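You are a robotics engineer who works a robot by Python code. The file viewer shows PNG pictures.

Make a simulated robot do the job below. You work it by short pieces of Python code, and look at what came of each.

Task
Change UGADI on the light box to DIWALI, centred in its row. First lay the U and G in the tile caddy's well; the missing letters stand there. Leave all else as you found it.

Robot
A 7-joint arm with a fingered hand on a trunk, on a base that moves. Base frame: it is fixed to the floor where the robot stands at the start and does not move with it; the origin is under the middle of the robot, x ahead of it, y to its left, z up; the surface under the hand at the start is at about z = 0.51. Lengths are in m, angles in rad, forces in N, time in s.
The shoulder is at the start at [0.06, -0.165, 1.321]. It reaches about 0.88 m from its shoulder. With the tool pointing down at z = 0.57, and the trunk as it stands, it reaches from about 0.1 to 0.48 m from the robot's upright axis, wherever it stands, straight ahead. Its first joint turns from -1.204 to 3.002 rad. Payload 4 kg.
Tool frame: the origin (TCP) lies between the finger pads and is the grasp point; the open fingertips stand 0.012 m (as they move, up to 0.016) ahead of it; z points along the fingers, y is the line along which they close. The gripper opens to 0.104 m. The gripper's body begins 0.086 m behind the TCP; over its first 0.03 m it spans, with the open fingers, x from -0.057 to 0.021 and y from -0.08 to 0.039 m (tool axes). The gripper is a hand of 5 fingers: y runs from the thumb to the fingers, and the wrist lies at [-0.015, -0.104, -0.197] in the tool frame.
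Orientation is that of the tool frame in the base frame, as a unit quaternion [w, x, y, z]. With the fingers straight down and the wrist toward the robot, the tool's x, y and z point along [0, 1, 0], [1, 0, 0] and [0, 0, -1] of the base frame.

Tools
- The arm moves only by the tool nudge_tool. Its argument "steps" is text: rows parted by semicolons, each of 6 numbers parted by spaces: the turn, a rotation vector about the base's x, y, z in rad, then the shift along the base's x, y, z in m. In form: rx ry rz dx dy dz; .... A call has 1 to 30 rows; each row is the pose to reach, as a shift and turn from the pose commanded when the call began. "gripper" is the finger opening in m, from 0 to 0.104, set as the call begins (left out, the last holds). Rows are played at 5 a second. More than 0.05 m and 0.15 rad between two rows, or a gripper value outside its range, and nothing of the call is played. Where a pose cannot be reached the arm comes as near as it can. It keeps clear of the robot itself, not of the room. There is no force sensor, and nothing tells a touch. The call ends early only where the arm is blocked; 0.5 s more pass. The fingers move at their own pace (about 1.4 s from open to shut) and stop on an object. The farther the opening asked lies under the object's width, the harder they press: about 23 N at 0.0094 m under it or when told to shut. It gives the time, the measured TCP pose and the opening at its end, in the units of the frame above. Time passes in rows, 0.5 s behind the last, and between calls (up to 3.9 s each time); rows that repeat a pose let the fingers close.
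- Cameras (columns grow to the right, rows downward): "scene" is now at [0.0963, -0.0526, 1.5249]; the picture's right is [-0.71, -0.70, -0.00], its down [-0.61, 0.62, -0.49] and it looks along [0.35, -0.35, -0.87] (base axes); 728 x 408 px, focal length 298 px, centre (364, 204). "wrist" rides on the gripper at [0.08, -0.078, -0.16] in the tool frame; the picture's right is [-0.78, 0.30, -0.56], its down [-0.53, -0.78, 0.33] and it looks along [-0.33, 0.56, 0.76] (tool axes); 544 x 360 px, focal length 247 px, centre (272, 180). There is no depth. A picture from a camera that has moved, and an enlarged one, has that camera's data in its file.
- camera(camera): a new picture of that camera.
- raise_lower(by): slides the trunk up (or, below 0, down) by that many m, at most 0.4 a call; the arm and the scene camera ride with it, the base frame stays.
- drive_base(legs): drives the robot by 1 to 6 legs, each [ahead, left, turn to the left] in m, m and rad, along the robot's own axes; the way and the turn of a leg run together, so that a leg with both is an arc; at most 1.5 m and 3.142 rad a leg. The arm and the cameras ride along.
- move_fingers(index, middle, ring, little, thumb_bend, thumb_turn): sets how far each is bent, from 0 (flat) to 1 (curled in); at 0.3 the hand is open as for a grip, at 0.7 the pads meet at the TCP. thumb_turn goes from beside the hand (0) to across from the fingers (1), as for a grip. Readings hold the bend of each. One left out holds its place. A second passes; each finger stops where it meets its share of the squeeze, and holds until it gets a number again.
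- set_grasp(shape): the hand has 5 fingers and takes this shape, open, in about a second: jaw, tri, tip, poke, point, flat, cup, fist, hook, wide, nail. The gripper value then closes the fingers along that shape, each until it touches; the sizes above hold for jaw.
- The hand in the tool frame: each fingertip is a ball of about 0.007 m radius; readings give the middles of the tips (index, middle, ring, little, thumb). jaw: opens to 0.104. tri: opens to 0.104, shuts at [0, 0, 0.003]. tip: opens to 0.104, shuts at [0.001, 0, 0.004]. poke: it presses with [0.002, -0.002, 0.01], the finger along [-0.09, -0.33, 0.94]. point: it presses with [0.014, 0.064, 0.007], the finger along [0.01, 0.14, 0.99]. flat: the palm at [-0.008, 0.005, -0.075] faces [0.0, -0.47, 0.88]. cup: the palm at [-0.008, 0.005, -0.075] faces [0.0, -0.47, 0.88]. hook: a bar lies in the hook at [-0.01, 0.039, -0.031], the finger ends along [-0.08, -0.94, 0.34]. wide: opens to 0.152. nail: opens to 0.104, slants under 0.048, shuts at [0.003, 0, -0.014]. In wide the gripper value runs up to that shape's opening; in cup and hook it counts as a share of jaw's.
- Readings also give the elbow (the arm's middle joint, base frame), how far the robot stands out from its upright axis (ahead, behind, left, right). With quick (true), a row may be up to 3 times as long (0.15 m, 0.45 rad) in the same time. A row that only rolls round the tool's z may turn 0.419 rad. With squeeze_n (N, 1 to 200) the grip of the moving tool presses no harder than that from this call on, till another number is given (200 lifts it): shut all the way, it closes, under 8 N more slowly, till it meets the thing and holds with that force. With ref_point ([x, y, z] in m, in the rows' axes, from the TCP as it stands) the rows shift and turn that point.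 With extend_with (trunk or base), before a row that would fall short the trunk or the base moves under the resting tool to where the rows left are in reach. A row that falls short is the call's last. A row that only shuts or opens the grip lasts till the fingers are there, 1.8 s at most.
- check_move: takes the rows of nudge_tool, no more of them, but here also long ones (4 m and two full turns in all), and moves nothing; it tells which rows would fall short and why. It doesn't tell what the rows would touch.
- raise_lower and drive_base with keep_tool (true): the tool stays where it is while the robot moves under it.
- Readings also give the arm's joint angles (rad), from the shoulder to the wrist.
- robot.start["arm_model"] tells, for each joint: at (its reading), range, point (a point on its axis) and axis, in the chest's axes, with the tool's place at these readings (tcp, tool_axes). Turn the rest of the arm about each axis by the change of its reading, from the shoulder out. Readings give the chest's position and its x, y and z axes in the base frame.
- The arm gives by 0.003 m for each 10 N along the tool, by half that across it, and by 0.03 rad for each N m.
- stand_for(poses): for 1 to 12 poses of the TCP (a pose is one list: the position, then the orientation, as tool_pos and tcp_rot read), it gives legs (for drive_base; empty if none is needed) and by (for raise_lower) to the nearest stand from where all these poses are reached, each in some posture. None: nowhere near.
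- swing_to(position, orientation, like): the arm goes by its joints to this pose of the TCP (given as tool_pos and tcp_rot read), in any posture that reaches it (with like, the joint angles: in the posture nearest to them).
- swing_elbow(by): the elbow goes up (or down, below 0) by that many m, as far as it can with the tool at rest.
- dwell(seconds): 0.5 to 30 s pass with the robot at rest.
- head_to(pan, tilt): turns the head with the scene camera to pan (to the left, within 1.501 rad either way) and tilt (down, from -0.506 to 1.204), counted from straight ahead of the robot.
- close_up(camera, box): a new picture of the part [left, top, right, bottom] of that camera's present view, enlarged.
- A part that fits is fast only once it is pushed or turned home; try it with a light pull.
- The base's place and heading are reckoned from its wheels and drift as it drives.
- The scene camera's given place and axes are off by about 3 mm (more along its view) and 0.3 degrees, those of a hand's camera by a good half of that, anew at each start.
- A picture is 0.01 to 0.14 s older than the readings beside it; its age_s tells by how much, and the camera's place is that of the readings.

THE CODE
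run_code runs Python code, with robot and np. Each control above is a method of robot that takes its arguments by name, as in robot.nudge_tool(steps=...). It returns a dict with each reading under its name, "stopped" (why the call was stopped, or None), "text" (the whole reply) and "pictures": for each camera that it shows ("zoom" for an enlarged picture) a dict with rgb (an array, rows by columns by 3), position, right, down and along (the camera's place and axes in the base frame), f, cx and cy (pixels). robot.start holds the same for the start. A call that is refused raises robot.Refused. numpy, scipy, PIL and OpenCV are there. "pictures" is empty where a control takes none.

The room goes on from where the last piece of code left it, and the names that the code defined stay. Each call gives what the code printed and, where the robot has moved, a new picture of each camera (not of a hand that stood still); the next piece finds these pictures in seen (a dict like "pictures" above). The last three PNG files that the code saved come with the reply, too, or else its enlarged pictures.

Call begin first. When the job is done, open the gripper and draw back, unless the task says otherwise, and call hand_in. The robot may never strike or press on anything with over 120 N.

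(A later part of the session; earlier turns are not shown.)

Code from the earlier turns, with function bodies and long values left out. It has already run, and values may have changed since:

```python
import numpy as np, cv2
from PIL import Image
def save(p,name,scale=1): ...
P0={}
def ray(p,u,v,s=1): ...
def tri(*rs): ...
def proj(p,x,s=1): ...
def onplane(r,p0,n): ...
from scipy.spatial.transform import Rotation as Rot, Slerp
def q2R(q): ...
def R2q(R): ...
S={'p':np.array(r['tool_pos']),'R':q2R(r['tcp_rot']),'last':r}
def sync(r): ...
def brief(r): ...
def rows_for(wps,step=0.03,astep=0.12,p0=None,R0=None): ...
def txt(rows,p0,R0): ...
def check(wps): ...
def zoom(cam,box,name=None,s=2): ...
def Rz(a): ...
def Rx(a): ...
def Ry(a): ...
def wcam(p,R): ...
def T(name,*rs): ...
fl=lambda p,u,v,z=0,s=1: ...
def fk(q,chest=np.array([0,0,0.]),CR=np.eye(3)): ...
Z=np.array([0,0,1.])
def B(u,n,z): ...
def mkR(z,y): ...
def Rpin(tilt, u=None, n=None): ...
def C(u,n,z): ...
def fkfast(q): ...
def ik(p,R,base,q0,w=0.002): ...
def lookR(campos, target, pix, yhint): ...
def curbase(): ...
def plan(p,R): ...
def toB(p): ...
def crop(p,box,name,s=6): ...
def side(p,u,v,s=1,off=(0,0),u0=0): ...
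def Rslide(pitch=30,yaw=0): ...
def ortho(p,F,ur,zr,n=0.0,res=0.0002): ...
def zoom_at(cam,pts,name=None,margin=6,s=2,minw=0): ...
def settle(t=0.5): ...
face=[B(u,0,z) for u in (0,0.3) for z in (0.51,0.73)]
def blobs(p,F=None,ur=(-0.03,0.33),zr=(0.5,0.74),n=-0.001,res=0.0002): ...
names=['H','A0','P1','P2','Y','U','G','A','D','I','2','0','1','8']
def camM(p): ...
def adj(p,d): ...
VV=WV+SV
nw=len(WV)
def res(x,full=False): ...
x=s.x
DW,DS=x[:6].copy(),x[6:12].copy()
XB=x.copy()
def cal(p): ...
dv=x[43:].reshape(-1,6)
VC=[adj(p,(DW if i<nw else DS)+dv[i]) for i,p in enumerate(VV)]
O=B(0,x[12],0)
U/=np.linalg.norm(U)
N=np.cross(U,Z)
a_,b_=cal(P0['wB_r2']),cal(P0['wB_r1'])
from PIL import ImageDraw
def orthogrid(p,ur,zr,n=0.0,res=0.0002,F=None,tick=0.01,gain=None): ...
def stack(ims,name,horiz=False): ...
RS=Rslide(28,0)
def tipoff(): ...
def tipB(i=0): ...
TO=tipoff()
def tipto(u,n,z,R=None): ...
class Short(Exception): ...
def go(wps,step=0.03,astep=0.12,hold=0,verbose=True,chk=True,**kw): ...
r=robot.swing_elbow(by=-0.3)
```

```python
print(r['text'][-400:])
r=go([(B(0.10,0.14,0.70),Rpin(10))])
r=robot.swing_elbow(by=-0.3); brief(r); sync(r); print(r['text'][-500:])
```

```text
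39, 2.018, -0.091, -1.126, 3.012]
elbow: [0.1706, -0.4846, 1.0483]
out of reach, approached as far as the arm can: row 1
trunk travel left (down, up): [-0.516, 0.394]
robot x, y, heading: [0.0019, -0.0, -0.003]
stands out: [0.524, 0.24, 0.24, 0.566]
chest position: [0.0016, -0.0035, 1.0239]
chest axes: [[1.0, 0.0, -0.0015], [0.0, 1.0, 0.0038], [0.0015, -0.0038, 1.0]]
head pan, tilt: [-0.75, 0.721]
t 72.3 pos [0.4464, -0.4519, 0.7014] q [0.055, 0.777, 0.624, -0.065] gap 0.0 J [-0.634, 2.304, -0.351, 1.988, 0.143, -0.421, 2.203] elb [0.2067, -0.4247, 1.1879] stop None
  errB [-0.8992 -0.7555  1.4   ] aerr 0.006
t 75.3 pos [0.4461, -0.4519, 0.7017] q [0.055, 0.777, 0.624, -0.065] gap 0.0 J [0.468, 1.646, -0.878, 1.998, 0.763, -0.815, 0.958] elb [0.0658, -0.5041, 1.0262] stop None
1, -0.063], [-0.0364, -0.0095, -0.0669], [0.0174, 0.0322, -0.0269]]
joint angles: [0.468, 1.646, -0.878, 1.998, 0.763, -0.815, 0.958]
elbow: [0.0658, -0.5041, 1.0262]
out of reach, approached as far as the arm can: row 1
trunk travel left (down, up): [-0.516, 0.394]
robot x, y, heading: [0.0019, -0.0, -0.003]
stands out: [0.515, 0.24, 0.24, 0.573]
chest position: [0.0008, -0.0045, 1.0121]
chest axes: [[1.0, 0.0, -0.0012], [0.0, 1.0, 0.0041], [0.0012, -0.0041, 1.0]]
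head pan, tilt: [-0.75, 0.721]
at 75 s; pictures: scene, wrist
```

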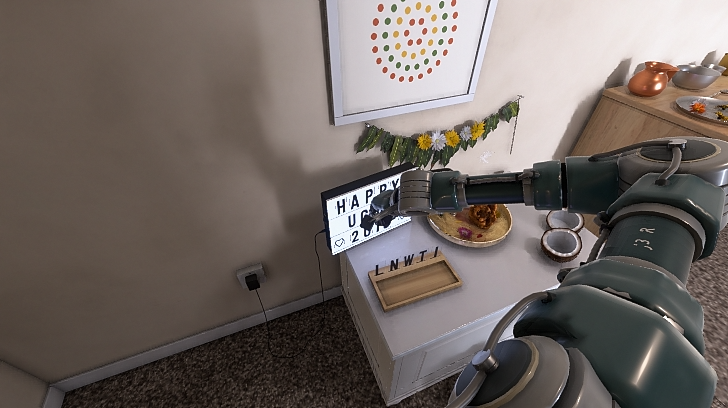

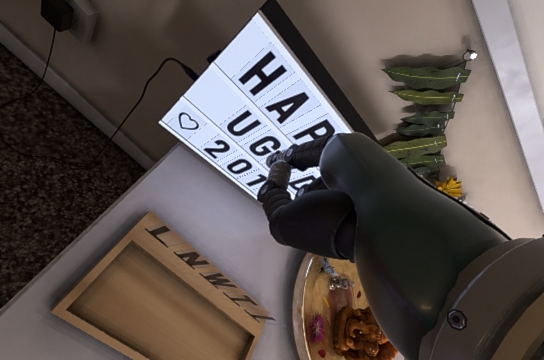

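```python
for i in range(2):
    r=robot.swing_elbow(by=0.76-S['last']['elbow'][2]); brief(r); sync(r)
    if r['elbow'][2]<0.8: break
print(r['chest position'])
```

```text
t 78.1 pos [0.4462, -0.452, 0.7017] q [0.055, 0.777, 0.623, -0.065] gap 0.0 J [0.539, 1.662, -0.913, 2.012, 0.803, -0.834, 0.929] elb [0.064, -0.5047, 1.0155] stop None
t 80.9 pos [0.4462, -0.452, 0.7017] q [0.055, 0.777, 0.623, -0.065] gap 0.0 J [0.539, 1.662, -0.913, 2.012, 0.803, -0.834, 0.929] elb [0.064, -0.5047, 1.0155] stop None
[0.0011, -0.0046, 0.9988]
at 81 s; pictures: scene, wrist
```

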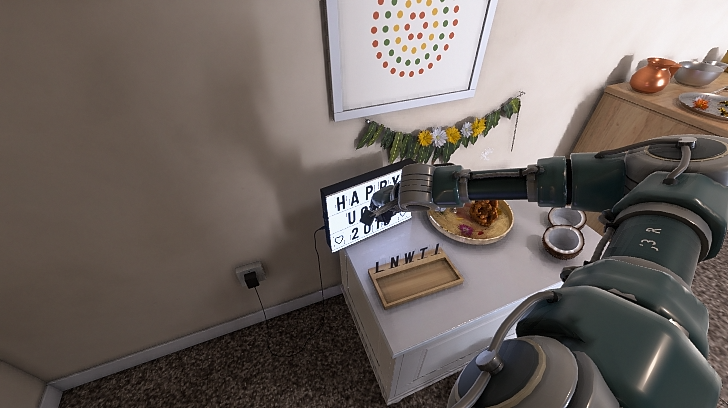

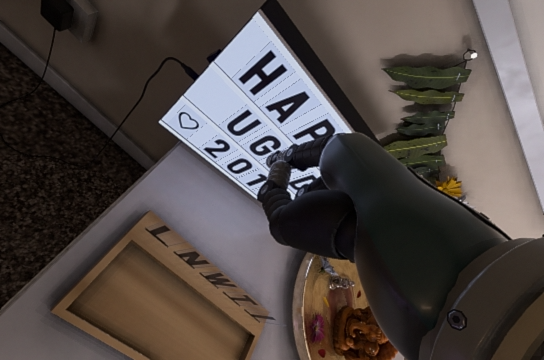

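```python
def jpath(q1,q2,n=8):
    b=curbase();ch=np.array([b[0],b[1],b[3]]);CR=Rz(b[2])
    for t in np.linspace(0,1,n):
        p,R,pts=fkfast(q1+(q2-q1)*t); print(round(t,2),'tcpB',toB(CR@p+ch).round(3),'wrB',toB(CR@pts[5]+ch).round(3),'elb',(CR@pts[3]+ch).round(3))
p1=B(0.0,0.20,0.76)
check([(p1,Rpin(10))])
q1,e,_=ik(p1,Rpin(10),curbase(),np.array(S['last']['joint angles']));print(q1,e)
p2=B(-0.03,0.14,0.74)
q2,e,_=ik(p2,RS,curbase(),np.array([-0.04,0.32,-0.06,1.65,-0.8,-1.05,2.59]));print(q2,e)
jpath(q1,q2)
```

```text
every row is in reach
fingertips at the last pose, as now bent (base frame): [[0.467, -0.343, 0.754], [0.4, -0.341, 0.817], [0.394, -0.354, 0.825], [0.392, -0.364, 0.832], [0.442, -0.328, 0.783]]
[ 0.6237  1.6211 -0.8116  2.3656  0.8053 -1.2208  1.0992] 1.723873815122769e-05
[-0.1117  0.2851 -0.0888  2.2703 -0.737  -1.4813  2.204 ] 2.0116603955603694e-05
0.0 tcpB [0.   0.2  0.76] wrB [-0.019  0.305  0.957] elb [ 0.069 -0.505  1.011]
0.14 tcpB [-0.053  0.163  0.757] wrB [-0.053  0.297  0.936] elb [ 0.103 -0.5    0.956]
0.29 tcpB [-0.098  0.135  0.761] wrB [-0.082  0.294  0.917] elb [ 0.124 -0.483  0.896]
0.43 tcpB [-0.128  0.114  0.77 ] wrB [-0.105  0.295  0.9  ] elb [ 0.131 -0.456  0.836]
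0.57 tcpB [-0.134  0.101  0.778] wrB [-0.121  0.298  0.883] elb [ 0.124 -0.418  0.78 ]
0.71 tcpB [-0.117  0.097  0.778] wrB [-0.131  0.303  0.865] elb [ 0.106 -0.372  0.733]
0.86 tcpB [-0.08   0.108  0.765] wrB [-0.135  0.31   0.844] elb [ 0.078 -0.318  0.696]
1.0 tcpB [-0.03  0.14  0.74] wrB [-0.135  0.321  0.819] elb [ 0.044 -0.26   0.673]
at 81 s; pictures: scene, wrist
```

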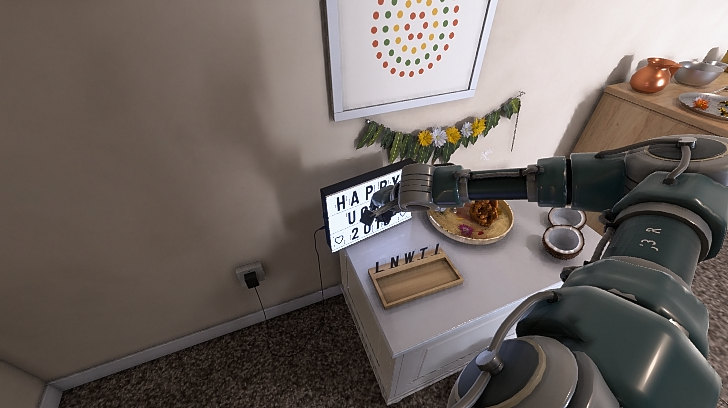

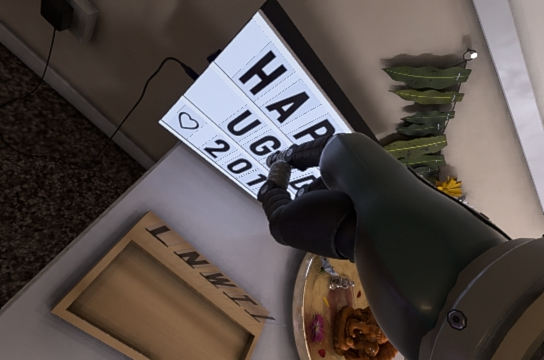

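```python
r=go([(p1,Rpin(10))])
q1=np.array(r['joint angles']); jpath(q1,q2,5)
r=robot.swing_to(position=list(p2),orientation=R2q(RS),like=list(q2)); brief(r); S['last']=r; S['p']=p2.copy();S['R']=RS.copy(); print(np.array(r['tool_pos'])-p2,r['chest position'])
```

```text
t 82.9 pos [0.4071, -0.3451, 0.7573] q [0.053, 0.774, 0.628, -0.068] gap 0.0 J [0.607, 1.63, -0.798, 2.37, 0.806, -1.218, 1.096] elb [0.0661, -0.5028, 1.0113] stop None
  errB [ 3.2373  0.5708 -2.7   ] aerr 0.0095
0.0 tcpB [0.001 0.202 0.76 ] wrB [-0.019  0.306  0.957] elb [ 0.068 -0.505  1.013]
0.25 tcpB [-0.086  0.143  0.759] wrB [-0.074  0.296  0.922] elb [ 0.118 -0.489  0.912]
0.5 tcpB [-0.132  0.108  0.774] wrB [-0.112  0.297  0.891] elb [ 0.127 -0.438  0.808]
0.75 tcpB [-0.108  0.099  0.776] wrB [-0.132  0.305  0.86 ] elb [ 0.098 -0.359  0.722]
1.0 tcpB [-0.03  0.14  0.74] wrB [-0.135  0.321  0.819] elb [ 0.044 -0.26   0.673]
t 85.3 pos [0.4735, -0.3264, 0.7401] q [0.056, 0.852, -0.094, 0.513] gap 0.0 J [0.07, 0.799, -0.482, 2.276, -0.475, -1.824, 2.663] elb [0.0957, -0.4049, 0.7557] stop None
[ 0.0001 -0.0007  0.0001] [0.0018, -0.0026, 0.9965]
at 85 s; pictures: scene, wrist
```

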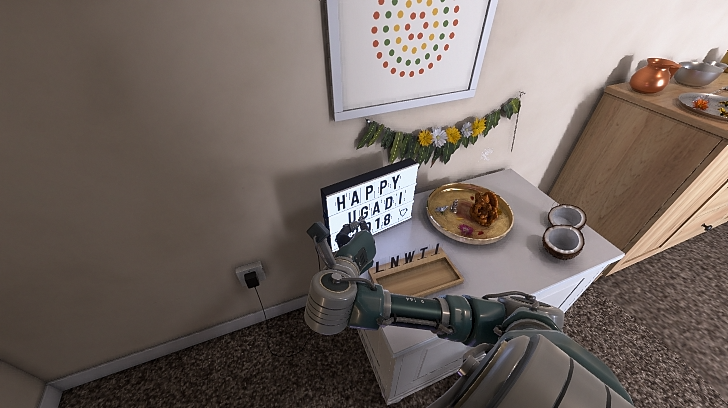

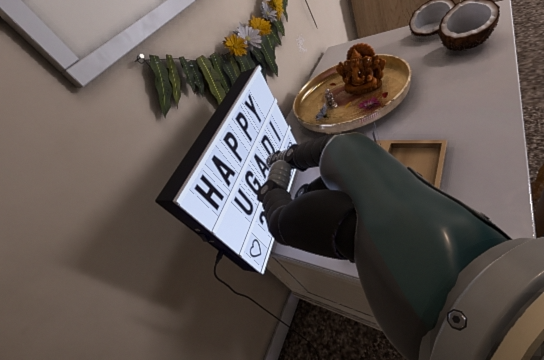

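```python
r=robot.swing_elbow(by=-0.06); S['last']=r; brief(r)
TO=tipoff();print(TO)
r=go([tipto(0.08,0.05,0.62)])
r=go([tipto(0.08,0.013,0.615)],step=0.01); settle()
print(tipB(),S['last']['fingertips'])
z1=zoom_at('wrist',[B(0.03,0,0.585),B(0.13,0,0.66),B(0.13,0,0.585),B(0.03,0,0.66)],'w1')
z2=zoom_at('scene',face,'s1')
```

```text
t 86.3 pos [0.4727, -0.3256, 0.7401] q [0.054, 0.854, -0.093, 0.51] gap 0.0 J [-0.063, 0.518, -0.237, 2.274, -0.641, -1.653, 2.389] elb [0.0606, -0.3269, 0.702] stop None
[0.0128 0.0593 0.003 ]
t 88.6 pos [0.5448, -0.3923, 0.6102] q [0.056, 0.852, -0.094, 0.512] gap 0.0 J [-0.005, 0.515, -0.227, 1.738, -0.656, -1.244, 2.66] elb [0.0761, -0.3277, 0.6988] stop None
  errB [-0.9469 -2.7122  0.0933] aerr 0.0029
t 89.9 pos [0.5784, -0.4007, 0.606] q [0.056, 0.852, -0.094, 0.512] gap 0.0 J [0.098, 0.485, -0.236, 1.604, -0.654, -1.189, 2.651] elb [0.108, -0.3229, 0.6985] stop None
  errB [ 0.0386 -0.3323  0.8933] aerr 0.0029
[ 80.1681  12.8096 615.8442] [[0.0128, 0.0593, 0.003], [-0.0109, -0.0061, -0.0572], [-0.0253, -0.0101, -0.063], [-0.0364, -0.0095, -0.0669], [0.0174, 0.0322, -0.0269]]
at 90 s; pictures: scene, wrist, w1.png, s1.png
```

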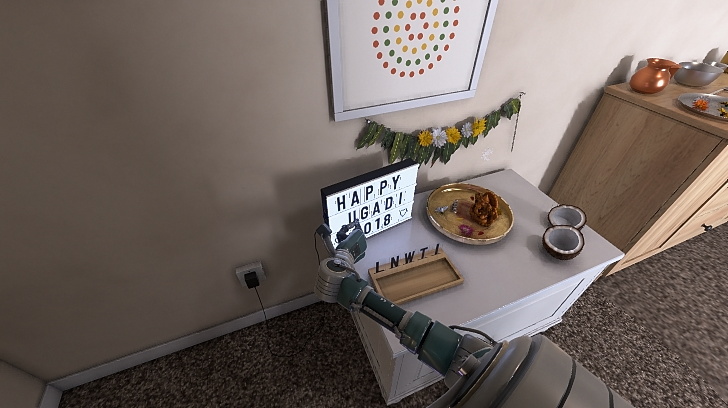

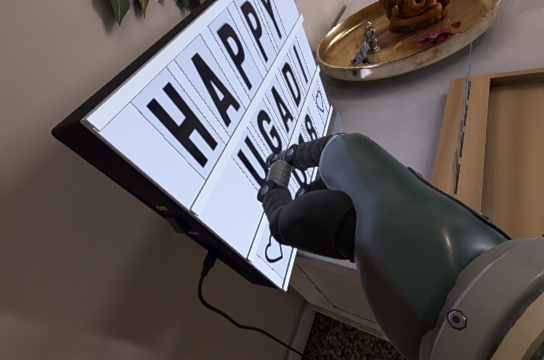

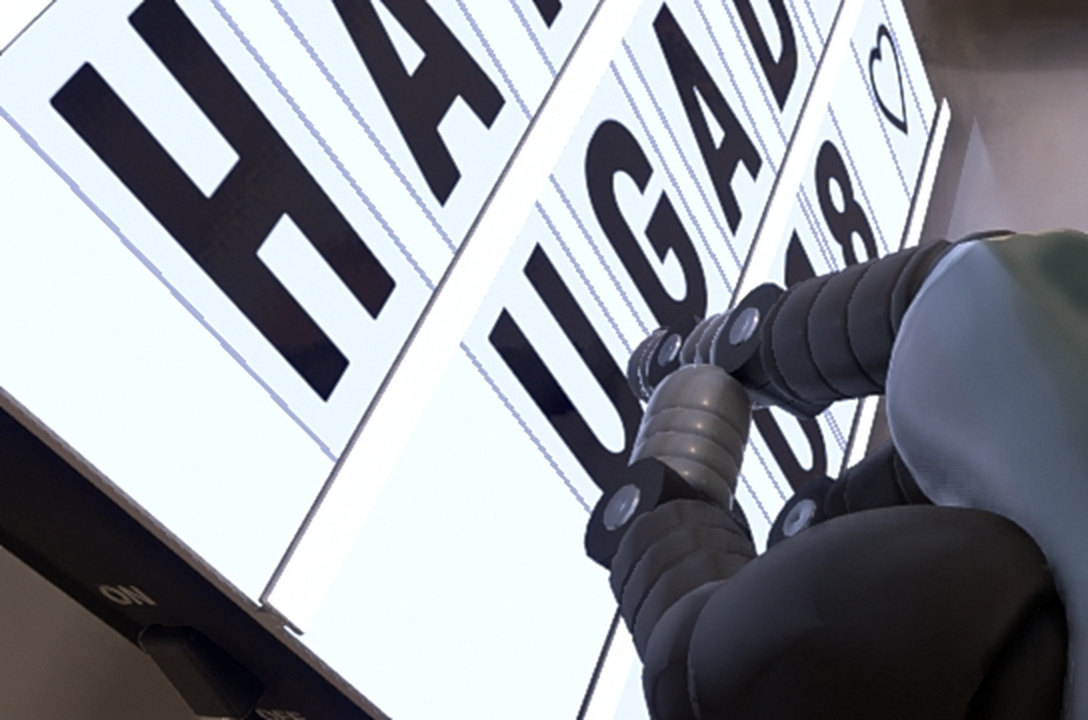

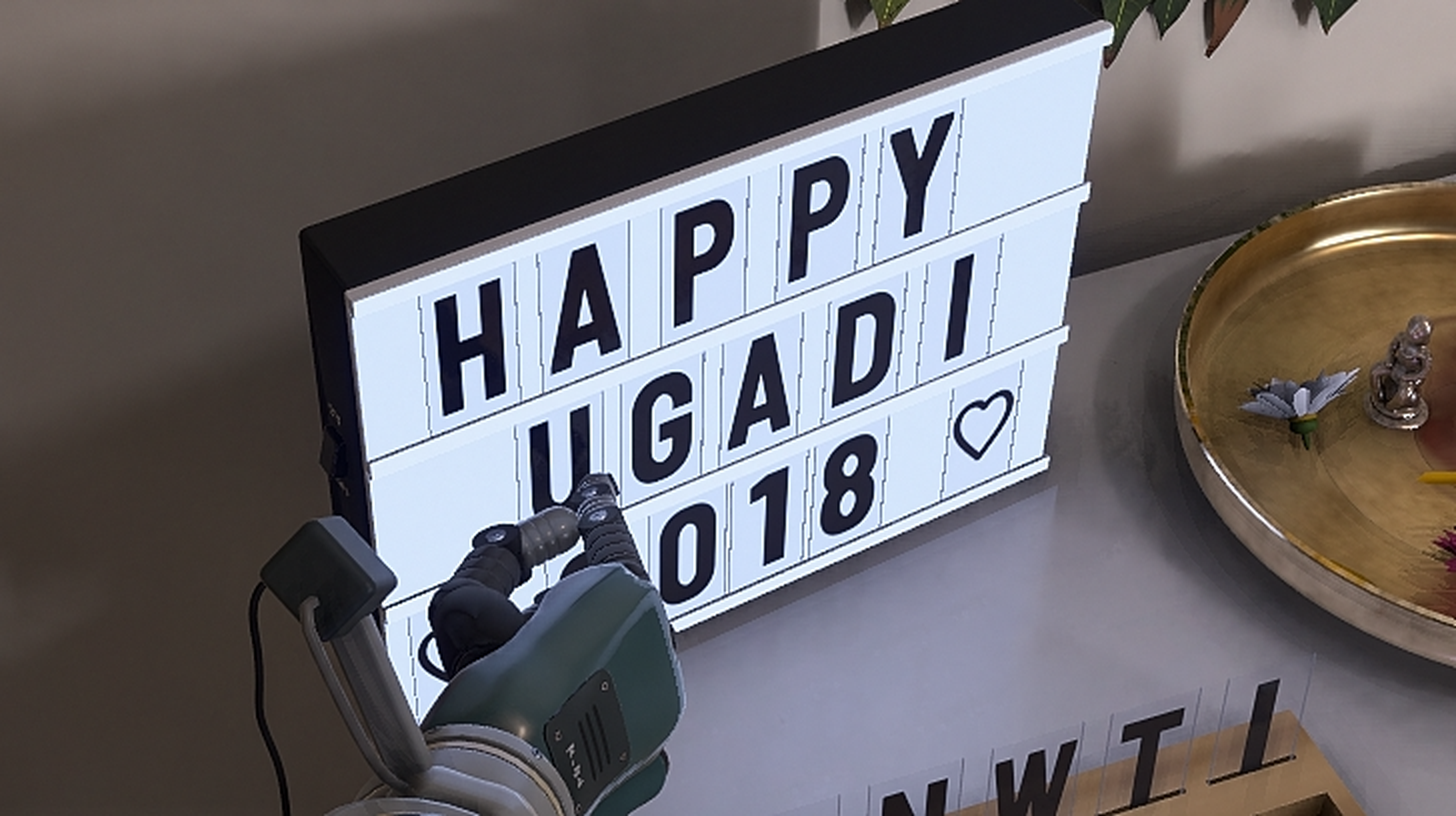

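```python
REF={k:v for k,v in zip(names,XB[15:43].reshape(14,2))}
def fmt(bl): return ' '.join('(%.1f,%.1f,%d)'%(d['u']*1000,d['z']*1000,d['area']) for d in bl)
def look(cam='wrist',pts=None,name=None,pr=True,ur=(-0.05,0.35)):
    p=zoom_at(cam,pts or face,name); c=adj(p,DW if cam=='wrist' else DS); bl=blobs(c,n=0,ur=ur)
    if pr: print(cam[0],fmt(bl))
    return c,bl
upper=[B(u,0,z) for u in (0.02,0.15) for z in (0.59,0.725)]
for n in (0.0128,0.010,0.009,0.008,0.007,0.006):
    r=go([tipto(0.08,n,0.615)],verbose=False); r=settle()
    print('n',n,tipB(),r['fingertips'][0],r['bend'][0])
    c,bl=look('wrist',upper); c,bl=look('scene')
    if bl and abs(bl[0]['z']-0.6916)>0.004: break
```

```text
n 0.0128 [ 80.2873  12.8858 615.8442] [0.0128, 0.0593, 0.003] 0.29
w (42.8,691.1,837) (85.9,688.5,780) (130.6,696.3,683) (178.2,696.3,656) (158.8,616.9,716) (204.2,619.6,833) (248.2,619.6,331)
s (41.6,691.4,863) (84.6,688.7,813) (129.1,696.2,732) (176.5,696.2,727) (220.7,696.4,651) (114.7,619.4,917) (157.0,617.3,809) (202.2,619.8,975) (246.2,620.1,438) (165.4,550.1,562) (200.5,547.8,1015)
n 0.01 [ 79.5041   8.8601 614.8442] [0.0128, 0.0593, 0.003] 0.29
w (40.6,691.6,833) (83.5,688.9,778) (128.0,696.4,684) (155.6,617.8,720) (200.8,620.4,844) (244.6,620.2,342)
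s (41.6,691.4,864) (84.6,688.8,813) (129.1,696.1,729) (176.5,696.2,727) (220.7,696.4,650) (114.7,619.4,908) (157.0,617.3,809) (202.2,619.8,974) (246.2,620.0,438) (126.5,547.8,933) (165.4,550.2,562) (200.5,547.9,1014)
n 0.009 [ 79.4592   9.5867 615.0442] [0.0128, 0.0593, 0.003] 0.29
w (41.5,691.3,851) (84.4,688.6,794) (128.9,696.3,698) (156.8,617.3,744) (201.9,620.0,875) (245.6,620.2,362)
s (41.5,691.4,862) (84.5,688.7,813) (129.0,696.1,733) (176.4,696.2,729) (220.6,696.3,650) (114.6,619.4,903) (157.0,617.3,809) (202.1,619.8,975) (246.1,620.1,435) (126.4,547.8,937) (165.3,550.1,562) (200.5,547.8,1015)
n 0.008 [ 78.5744   7.4263 614.7442] [0.0128, 0.0593, 0.003] 0.29
w (40.4,692.4,829) (83.2,689.7,773) (127.5,697.3,681) (155.2,618.7,709) (200.2,621.4,827) (243.8,621.4,330)
s (41.5,691.4,862) (84.6,688.7,813) (129.1,696.0,730) (176.5,696.2,727) (220.7,696.4,651) (114.7,619.4,905) (157.0,617.3,809) (202.1,619.8,975) (246.2,620.0,439) (126.5,547.8,936) (165.4,550.2,560) (200.5,547.8,1015)
n 0.007 [ 78.6076   7.1118 615.0442] [0.0128, 0.0593, 0.003] 0.29
w (43.1,691.5,846) (86.4,688.8,791) (131.3,696.5,697) (159.6,617.1,732) (204.9,619.9,860) (249.8,619.7,343)
s (41.5,691.4,863) (84.6,688.7,814) (129.1,696.1,729) (176.5,696.2,727) (220.7,696.4,651) (114.5,619.7,916) (157.0,617.3,809) (202.0,620.1,981) (246.2,620.0,439) (126.5,547.8,936) (165.4,550.2,561) (200.5,547.8,1015)
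n 0.006 [ 79.0891   6.497  615.0825] [0.0128, 0.0593, 0.003] 0.29
w (42.3,691.0,849) (85.3,688.2,791) (129.9,695.9,693) (158.1,616.7,736) (203.0,619.5,864) (247.3,619.4,349)
s (41.5,691.5,862) (84.5,688.7,814) (129.1,696.1,731) (176.5,696.3,728) (220.7,696.4,651) (114.5,619.6,915) (157.0,617.3,809) (202.0,620.1,980) (246.2,620.0,438) (126.5,547.8,936) (165.4,550.2,561) (200.5,547.8,1014)
at 96 s; pictures: scene, wrist, 172_zoom.png, 177_zoom.png, 179_zoom.png
```

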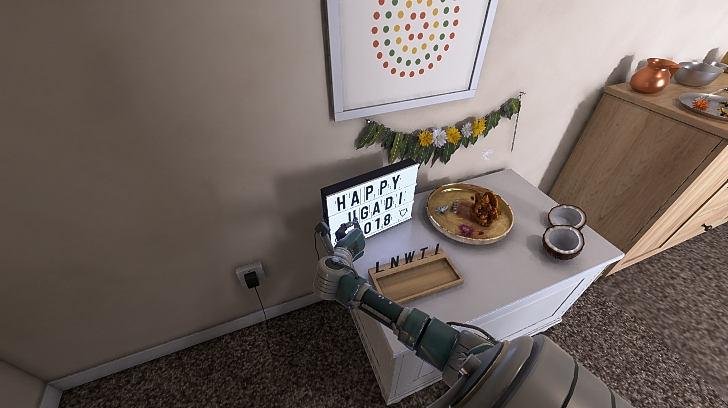

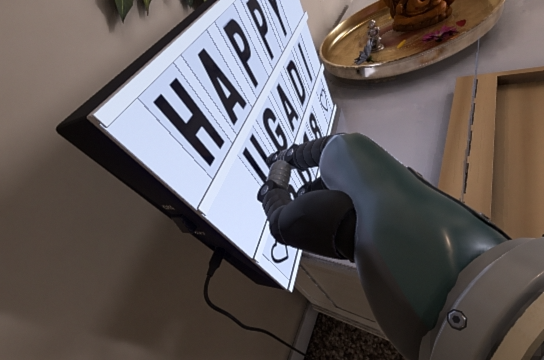

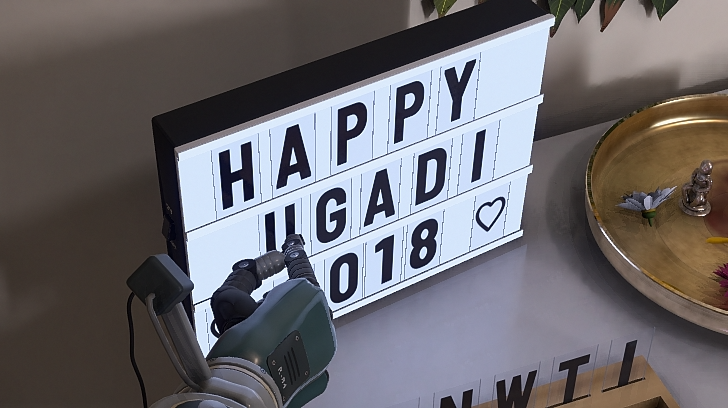

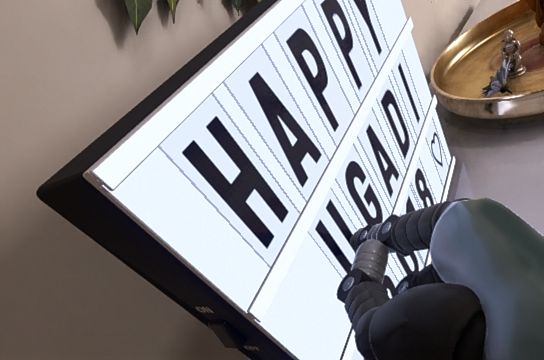

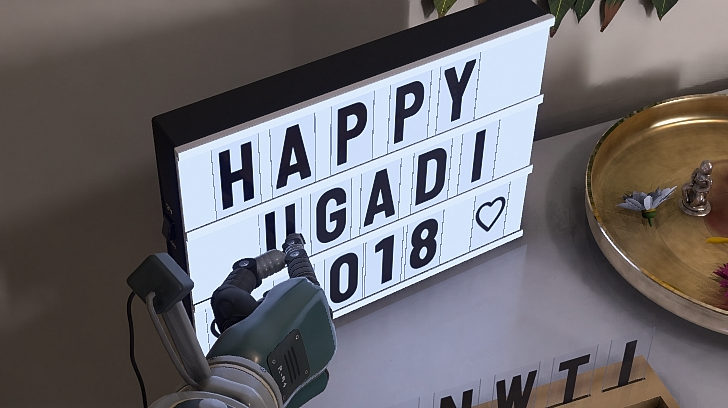

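```python
r=go([tipto(0.08,0.0055,0.615),tipto(0.07,0.0055,0.615)],step=0.003,verbose=False); r=settle()
print(tipB(),r['fingertips'][0],r['bend'][0])
cw,bl=look('wrist',upper); cs,bl=look('scene')
stack([orthogrid(c,(-0.03,0.16),(0.575,0.665),0,0.0002) for c in (cw,cs)],'o1')
```

```text
[ 70.5581   9.3605 618.2152] [0.0138, 0.0617, -0.0006] 0.29
w (42.8,690.7,858) (86.4,687.9,801) (131.6,695.6,703) (160.0,615.4,737) (205.5,618.2,865) (250.5,618.0,345)
s (41.7,691.4,863) (84.7,688.7,813) (129.2,696.1,728) (176.6,696.2,728) (220.8,696.3,650) (114.7,619.6,913) (157.1,617.3,808) (202.1,620.0,984) (246.3,620.0,435) (126.6,547.7,934) (165.5,550.1,562) (200.7,547.8,1015)
at 98 s; pictures: scene, wrist, o1.png
```

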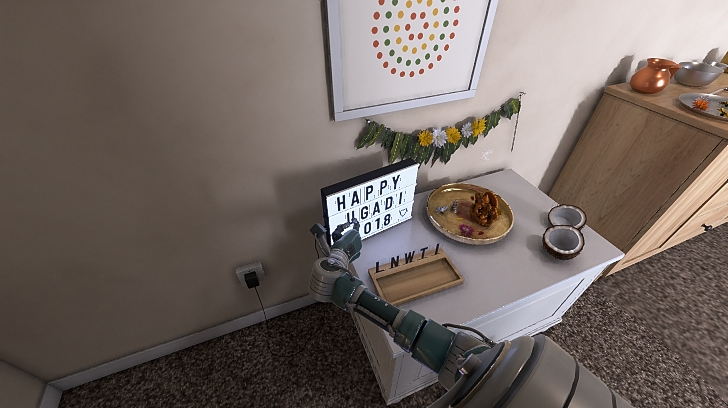

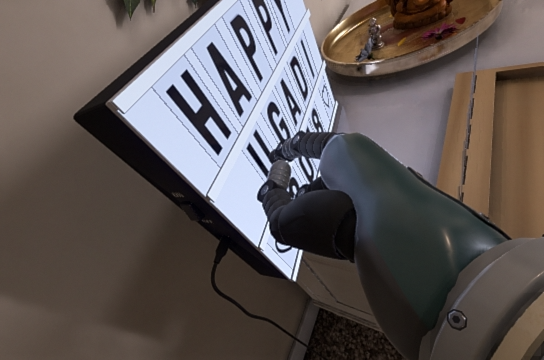

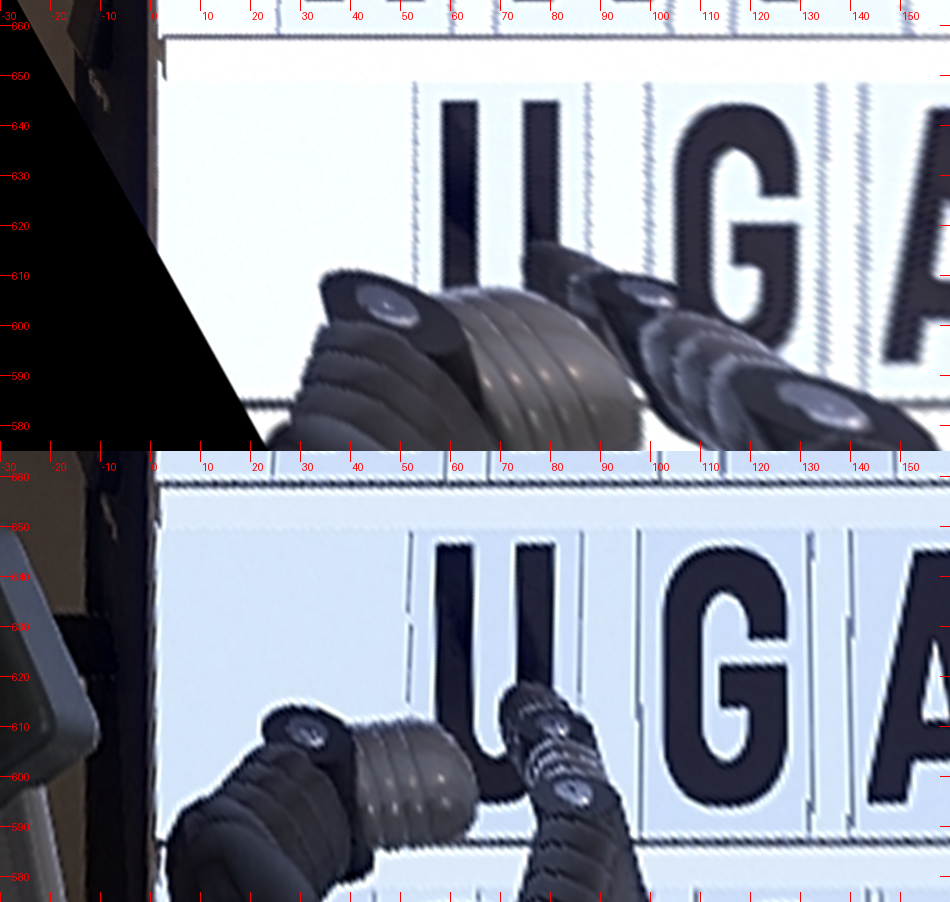

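```python
r=go([tipto(0.07,0.005,0.615),tipto(0.045,0.005,0.615)],step=0.003,verbose=False); r=settle()
print(tipB(),r['fingertips'][0],r['bend'][0],toB(r['tool_pos'])*1000-toB(S['p'])*1000)
cw,bl=look('wrist',upper+[B(-0.02,0,0.59)]); cs,bl=look('scene')
stack([orthogrid(c,(-0.03,0.16),(0.575,0.665),0,0.0002) for c in (cw,cs)],'o1')
```

```text
[ 47.187    7.8459 617.1152] [0.0138, 0.0617, -0.0006] 0.29 [-0.2395 -0.0332 -0.4067]
w (42.1,691.9,839) (85.4,689.2,779) (130.2,697.0,681) (115.7,619.7,841) (158.5,617.5,715) (203.6,620.4,834) (248.1,620.4,329) (202.3,547.5,868)
s (41.6,691.6,866) (84.6,688.9,812) (129.2,696.3,722) (176.5,696.4,727) (220.7,696.5,649) (114.6,619.8,908) (157.1,617.4,808) (202.0,620.2,977) (246.2,620.2,439) (126.5,547.9,935) (165.4,550.3,562) (200.5,547.9,1015)
at 101 s; pictures: scene, wrist, o1.png
```

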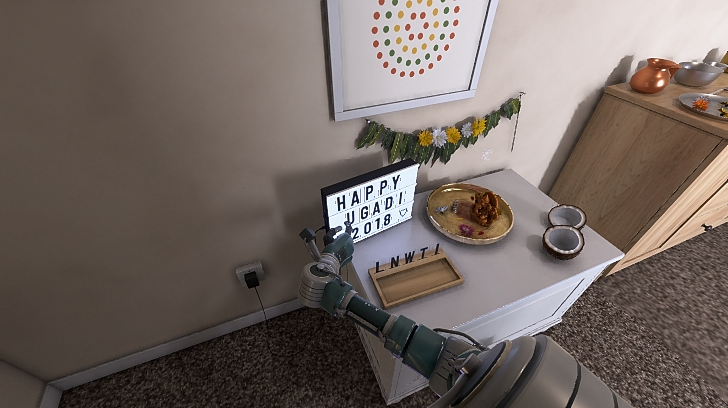

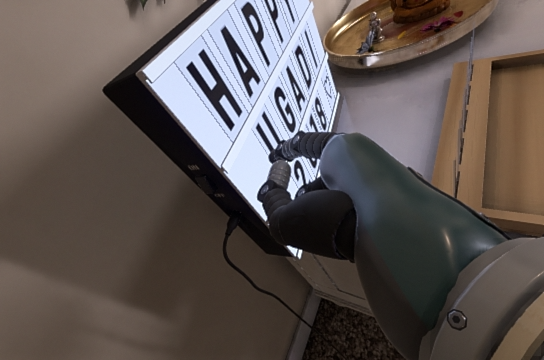

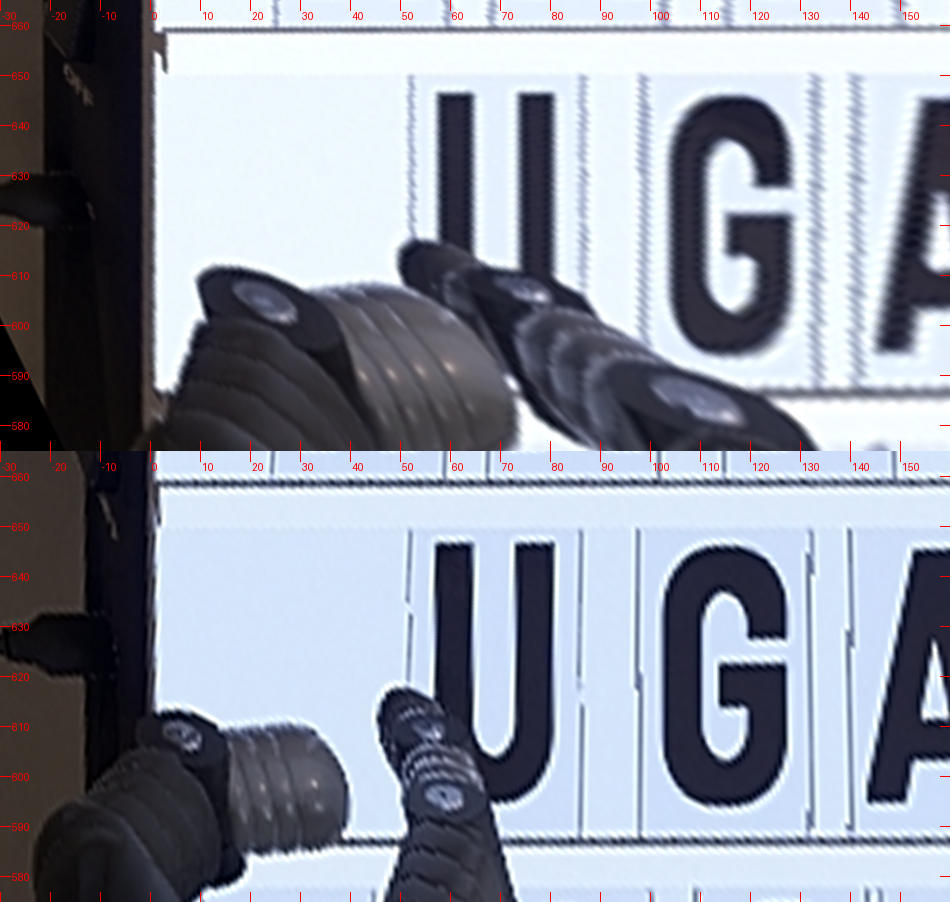

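```python
TO=tipoff()
r=go([tipto(0.047,0.014,0.617),tipto(0.076,0.014,0.615),tipto(0.076,0.009,0.615)],step=0.006,verbose=False)
for n in (0.008,0.007,0.006,0.005):
    r=go([tipto(0.076,n,0.615)],verbose=False); r=settle()
    print('n',n,tipB(),r['fingertips'][0],r['bend'][0])
    cs,bl=look('scene')
    if bl and abs(bl[0]['z']-0.6915)>0.001: break
cw,bl=look('wrist',upper+[B(-0.02,0,0.59)])
stack([orthogrid(c,(-0.03,0.16),(0.575,0.665),0,0.0002) for c in (cw,cs)],'o1')
```

```text
n 0.008 [ 75.9961   7.5499 614.5152] [0.0138, 0.0617, -0.0006] 0.29
s (41.6,691.4,864) (84.6,688.7,813) (129.2,696.1,727) (176.5,696.2,726) (220.7,696.4,650) (114.6,619.6,916) (157.1,617.3,810) (202.1,620.0,982) (246.3,620.0,436) (126.6,547.8,934) (165.5,550.1,562) (200.6,547.8,1014)
n 0.007 [ 76.4532   6.835  614.5152] [0.0138, 0.0617, -0.0006] 0.29
s (41.6,691.4,864) (84.6,688.7,813) (129.2,696.1,727) (176.5,696.2,726) (220.7,696.4,650) (114.6,619.6,916) (157.1,617.3,810) (202.1,620.0,982) (246.3,620.0,436) (126.6,547.8,934) (165.5,550.1,562) (200.6,547.8,1014)
n 0.006 [ 76.2532   6.5158 614.4758] [0.0131, 0.0627, -0.0002] 0.28
s (41.3,692.1,863) (84.3,689.5,812) (128.8,697.0,734) (176.2,697.0,728) (220.3,697.1,650) (114.4,620.3,924) (156.8,617.9,808) (201.8,620.6,980) (245.9,620.6,436) (126.5,548.3,937) (165.3,550.5,563) (200.4,548.3,1017)
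n 0.005 [ 78.1498   6.6379 615.487 ] [0.0143, 0.0639, -0.0016] 0.28
s (40.7,693.6,873) (83.6,690.9,822) (127.8,698.4,742) (175.1,698.5,735) (219.2,698.6,656) (113.8,621.4,925) (156.2,619.0,821) (201.1,621.8,995) (245.2,621.8,442) (126.1,549.0,943) (165.0,551.2,574) (200.0,549.0,1032)
w (40.3,693.0,821) (82.8,690.3,766) (126.6,697.8,670) (155.3,619.1,727) (199.8,621.7,850) (243.7,621.6,342)
at 107 s; pictures: scene, wrist, o1.png
```

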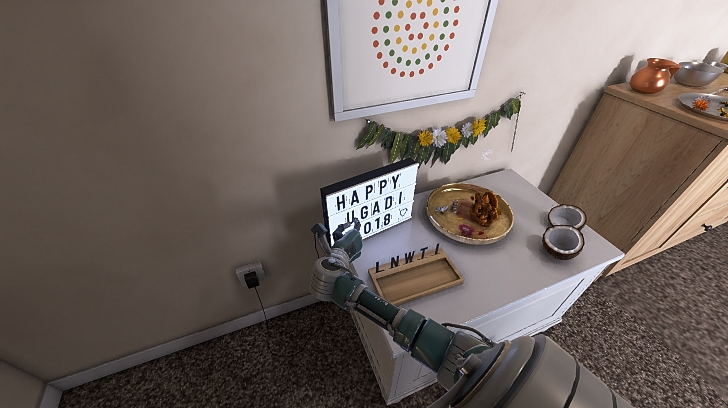

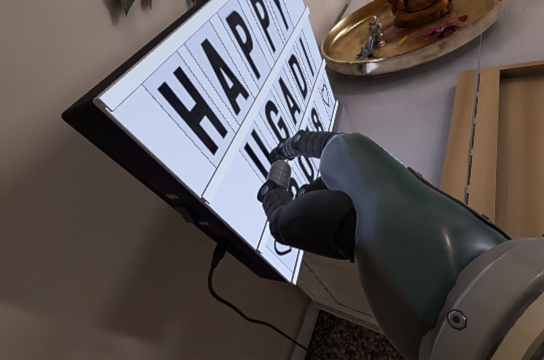

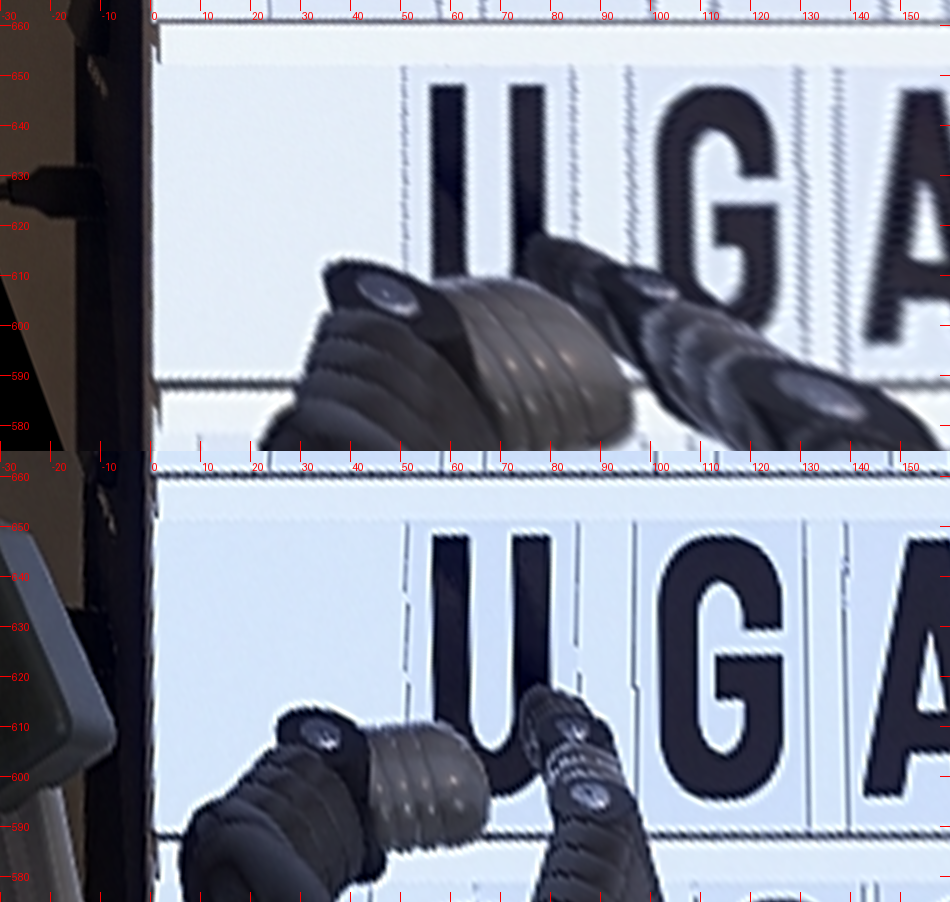

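```python
def rowview(ur=(-0.04,0.16),w=True,name='o1',pts=None):
    cs,bl=look('scene',[B(u,0,z) for u in (min(ur[0],0),max(ur[1],0.3)) for z in (0.51,0.73)])
    ims=[cs]
    if w:
        cw,_=look('wrist',pts or [B(u,0,z) for u in (ur[0]+0.01,ur[1]) for z in (0.585,0.70)]); ims=[cw,cs]
    stack([orthogrid(c,ur,(0.575,0.665),0,0.0002 if ur[1]-ur[0]<0.26 else 0.00025) for c in ims],name)
    return bl
r=go([tipto(0.046,0.0053,0.615)],step=0.003,verbose=False); r=settle()
print(tipB(),r['fingertips'][0],r['bend'][0])
bl=rowview()
```

```text
[ 45.89     4.7458 614.1674] [0.0128, 0.0616, 0.0003] 0.3
s (40.1,693.9,857) (83.2,690.9,808) (127.8,697.9,724) (175.3,697.5,726) (219.7,697.2,653) (113.2,621.7,917) (155.7,618.9,807) (200.9,621.2,981) (245.4,620.8,437) (81.4,549.7,757) (125.2,550.0,926) (164.1,551.9,561) (199.5,549.1,1013)
w (39.6,693.2,815) (82.4,690.4,765) (112.1,622.0,829) (154.7,619.4,720) (200.0,621.9,852) (244.9,621.5,347) (198.4,550.1,875)
at 111 s; pictures: scene, wrist, o1.png
```

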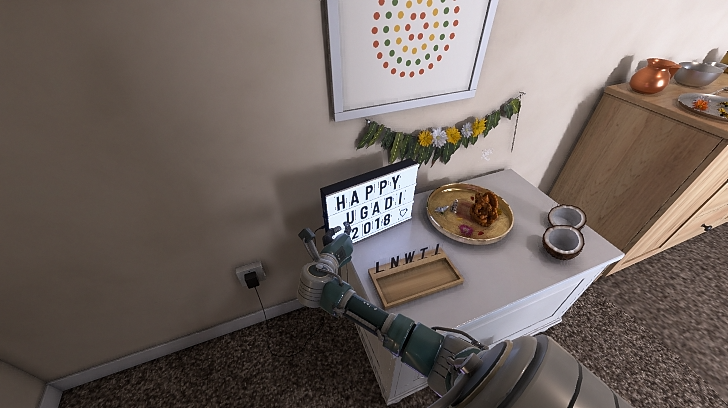

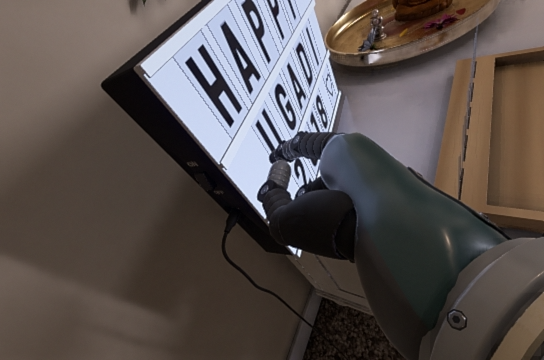

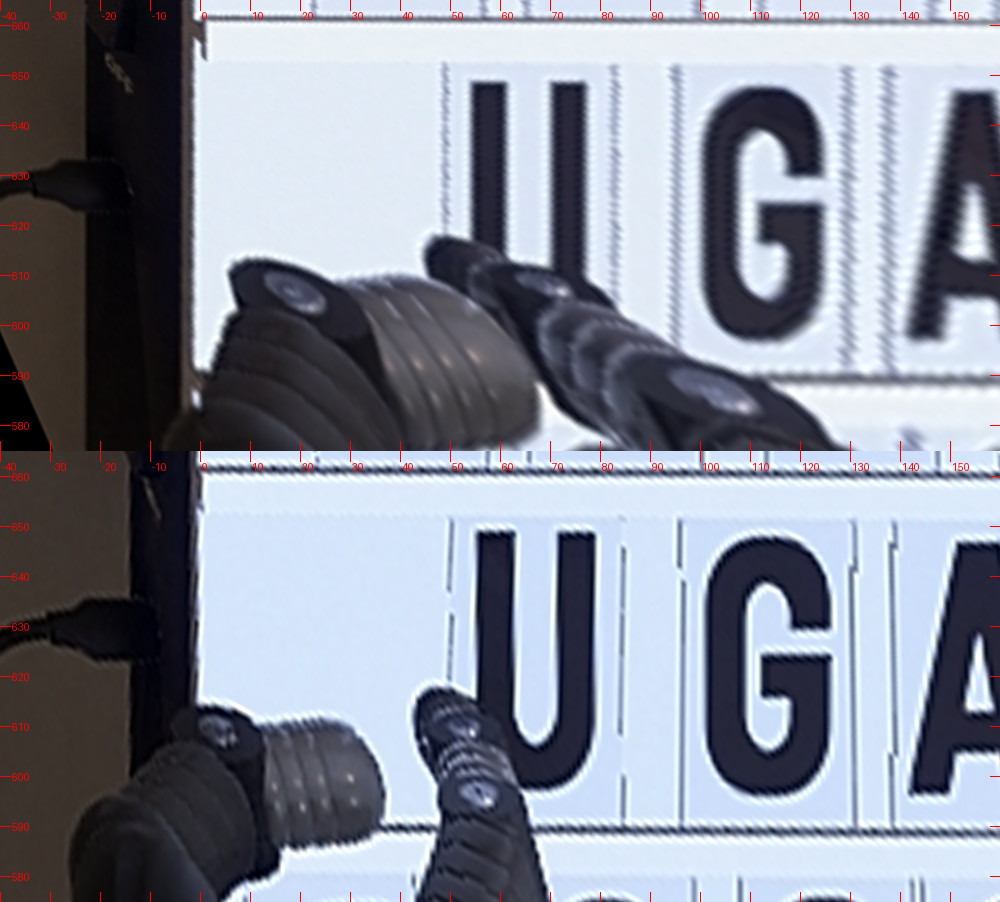

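```python
zoom_at('wrist',[B(0.046,0.0,0.615),B(0.046,0.05,0.63)],'fw',margin=20)
zoom_at('scene',[B(0.046,0.0,0.615),B(0.046,0.04,0.63)],'fs',margin=10)
r=go([tipto(0.046,0.02,0.615),tipto(0.0,0.05,0.62)],step=0.004,verbose=False); r=settle()
bl=rowview()
```

```text
s (40.2,693.9,859) (83.2,690.9,809) (127.8,697.9,725) (175.4,697.6,727) (219.7,697.3,651) (67.0,622.6,816) (113.2,621.7,914) (155.8,619.0,807) (200.9,621.3,982) (245.4,620.9,438) (81.4,549.7,756) (125.2,550.0,925) (164.2,551.9,561) (199.5,549.2,1014)
w (38.5,692.8,803) (81.3,690.0,760) (64.8,621.8,745) (111.3,621.5,831) (153.9,619.0,722) (199.1,621.4,860) (243.9,621.0,354) (162.4,552.3,488) (197.7,549.6,900)
at 115 s; pictures: scene, wrist, fw.png, fs.png, o1.png
```

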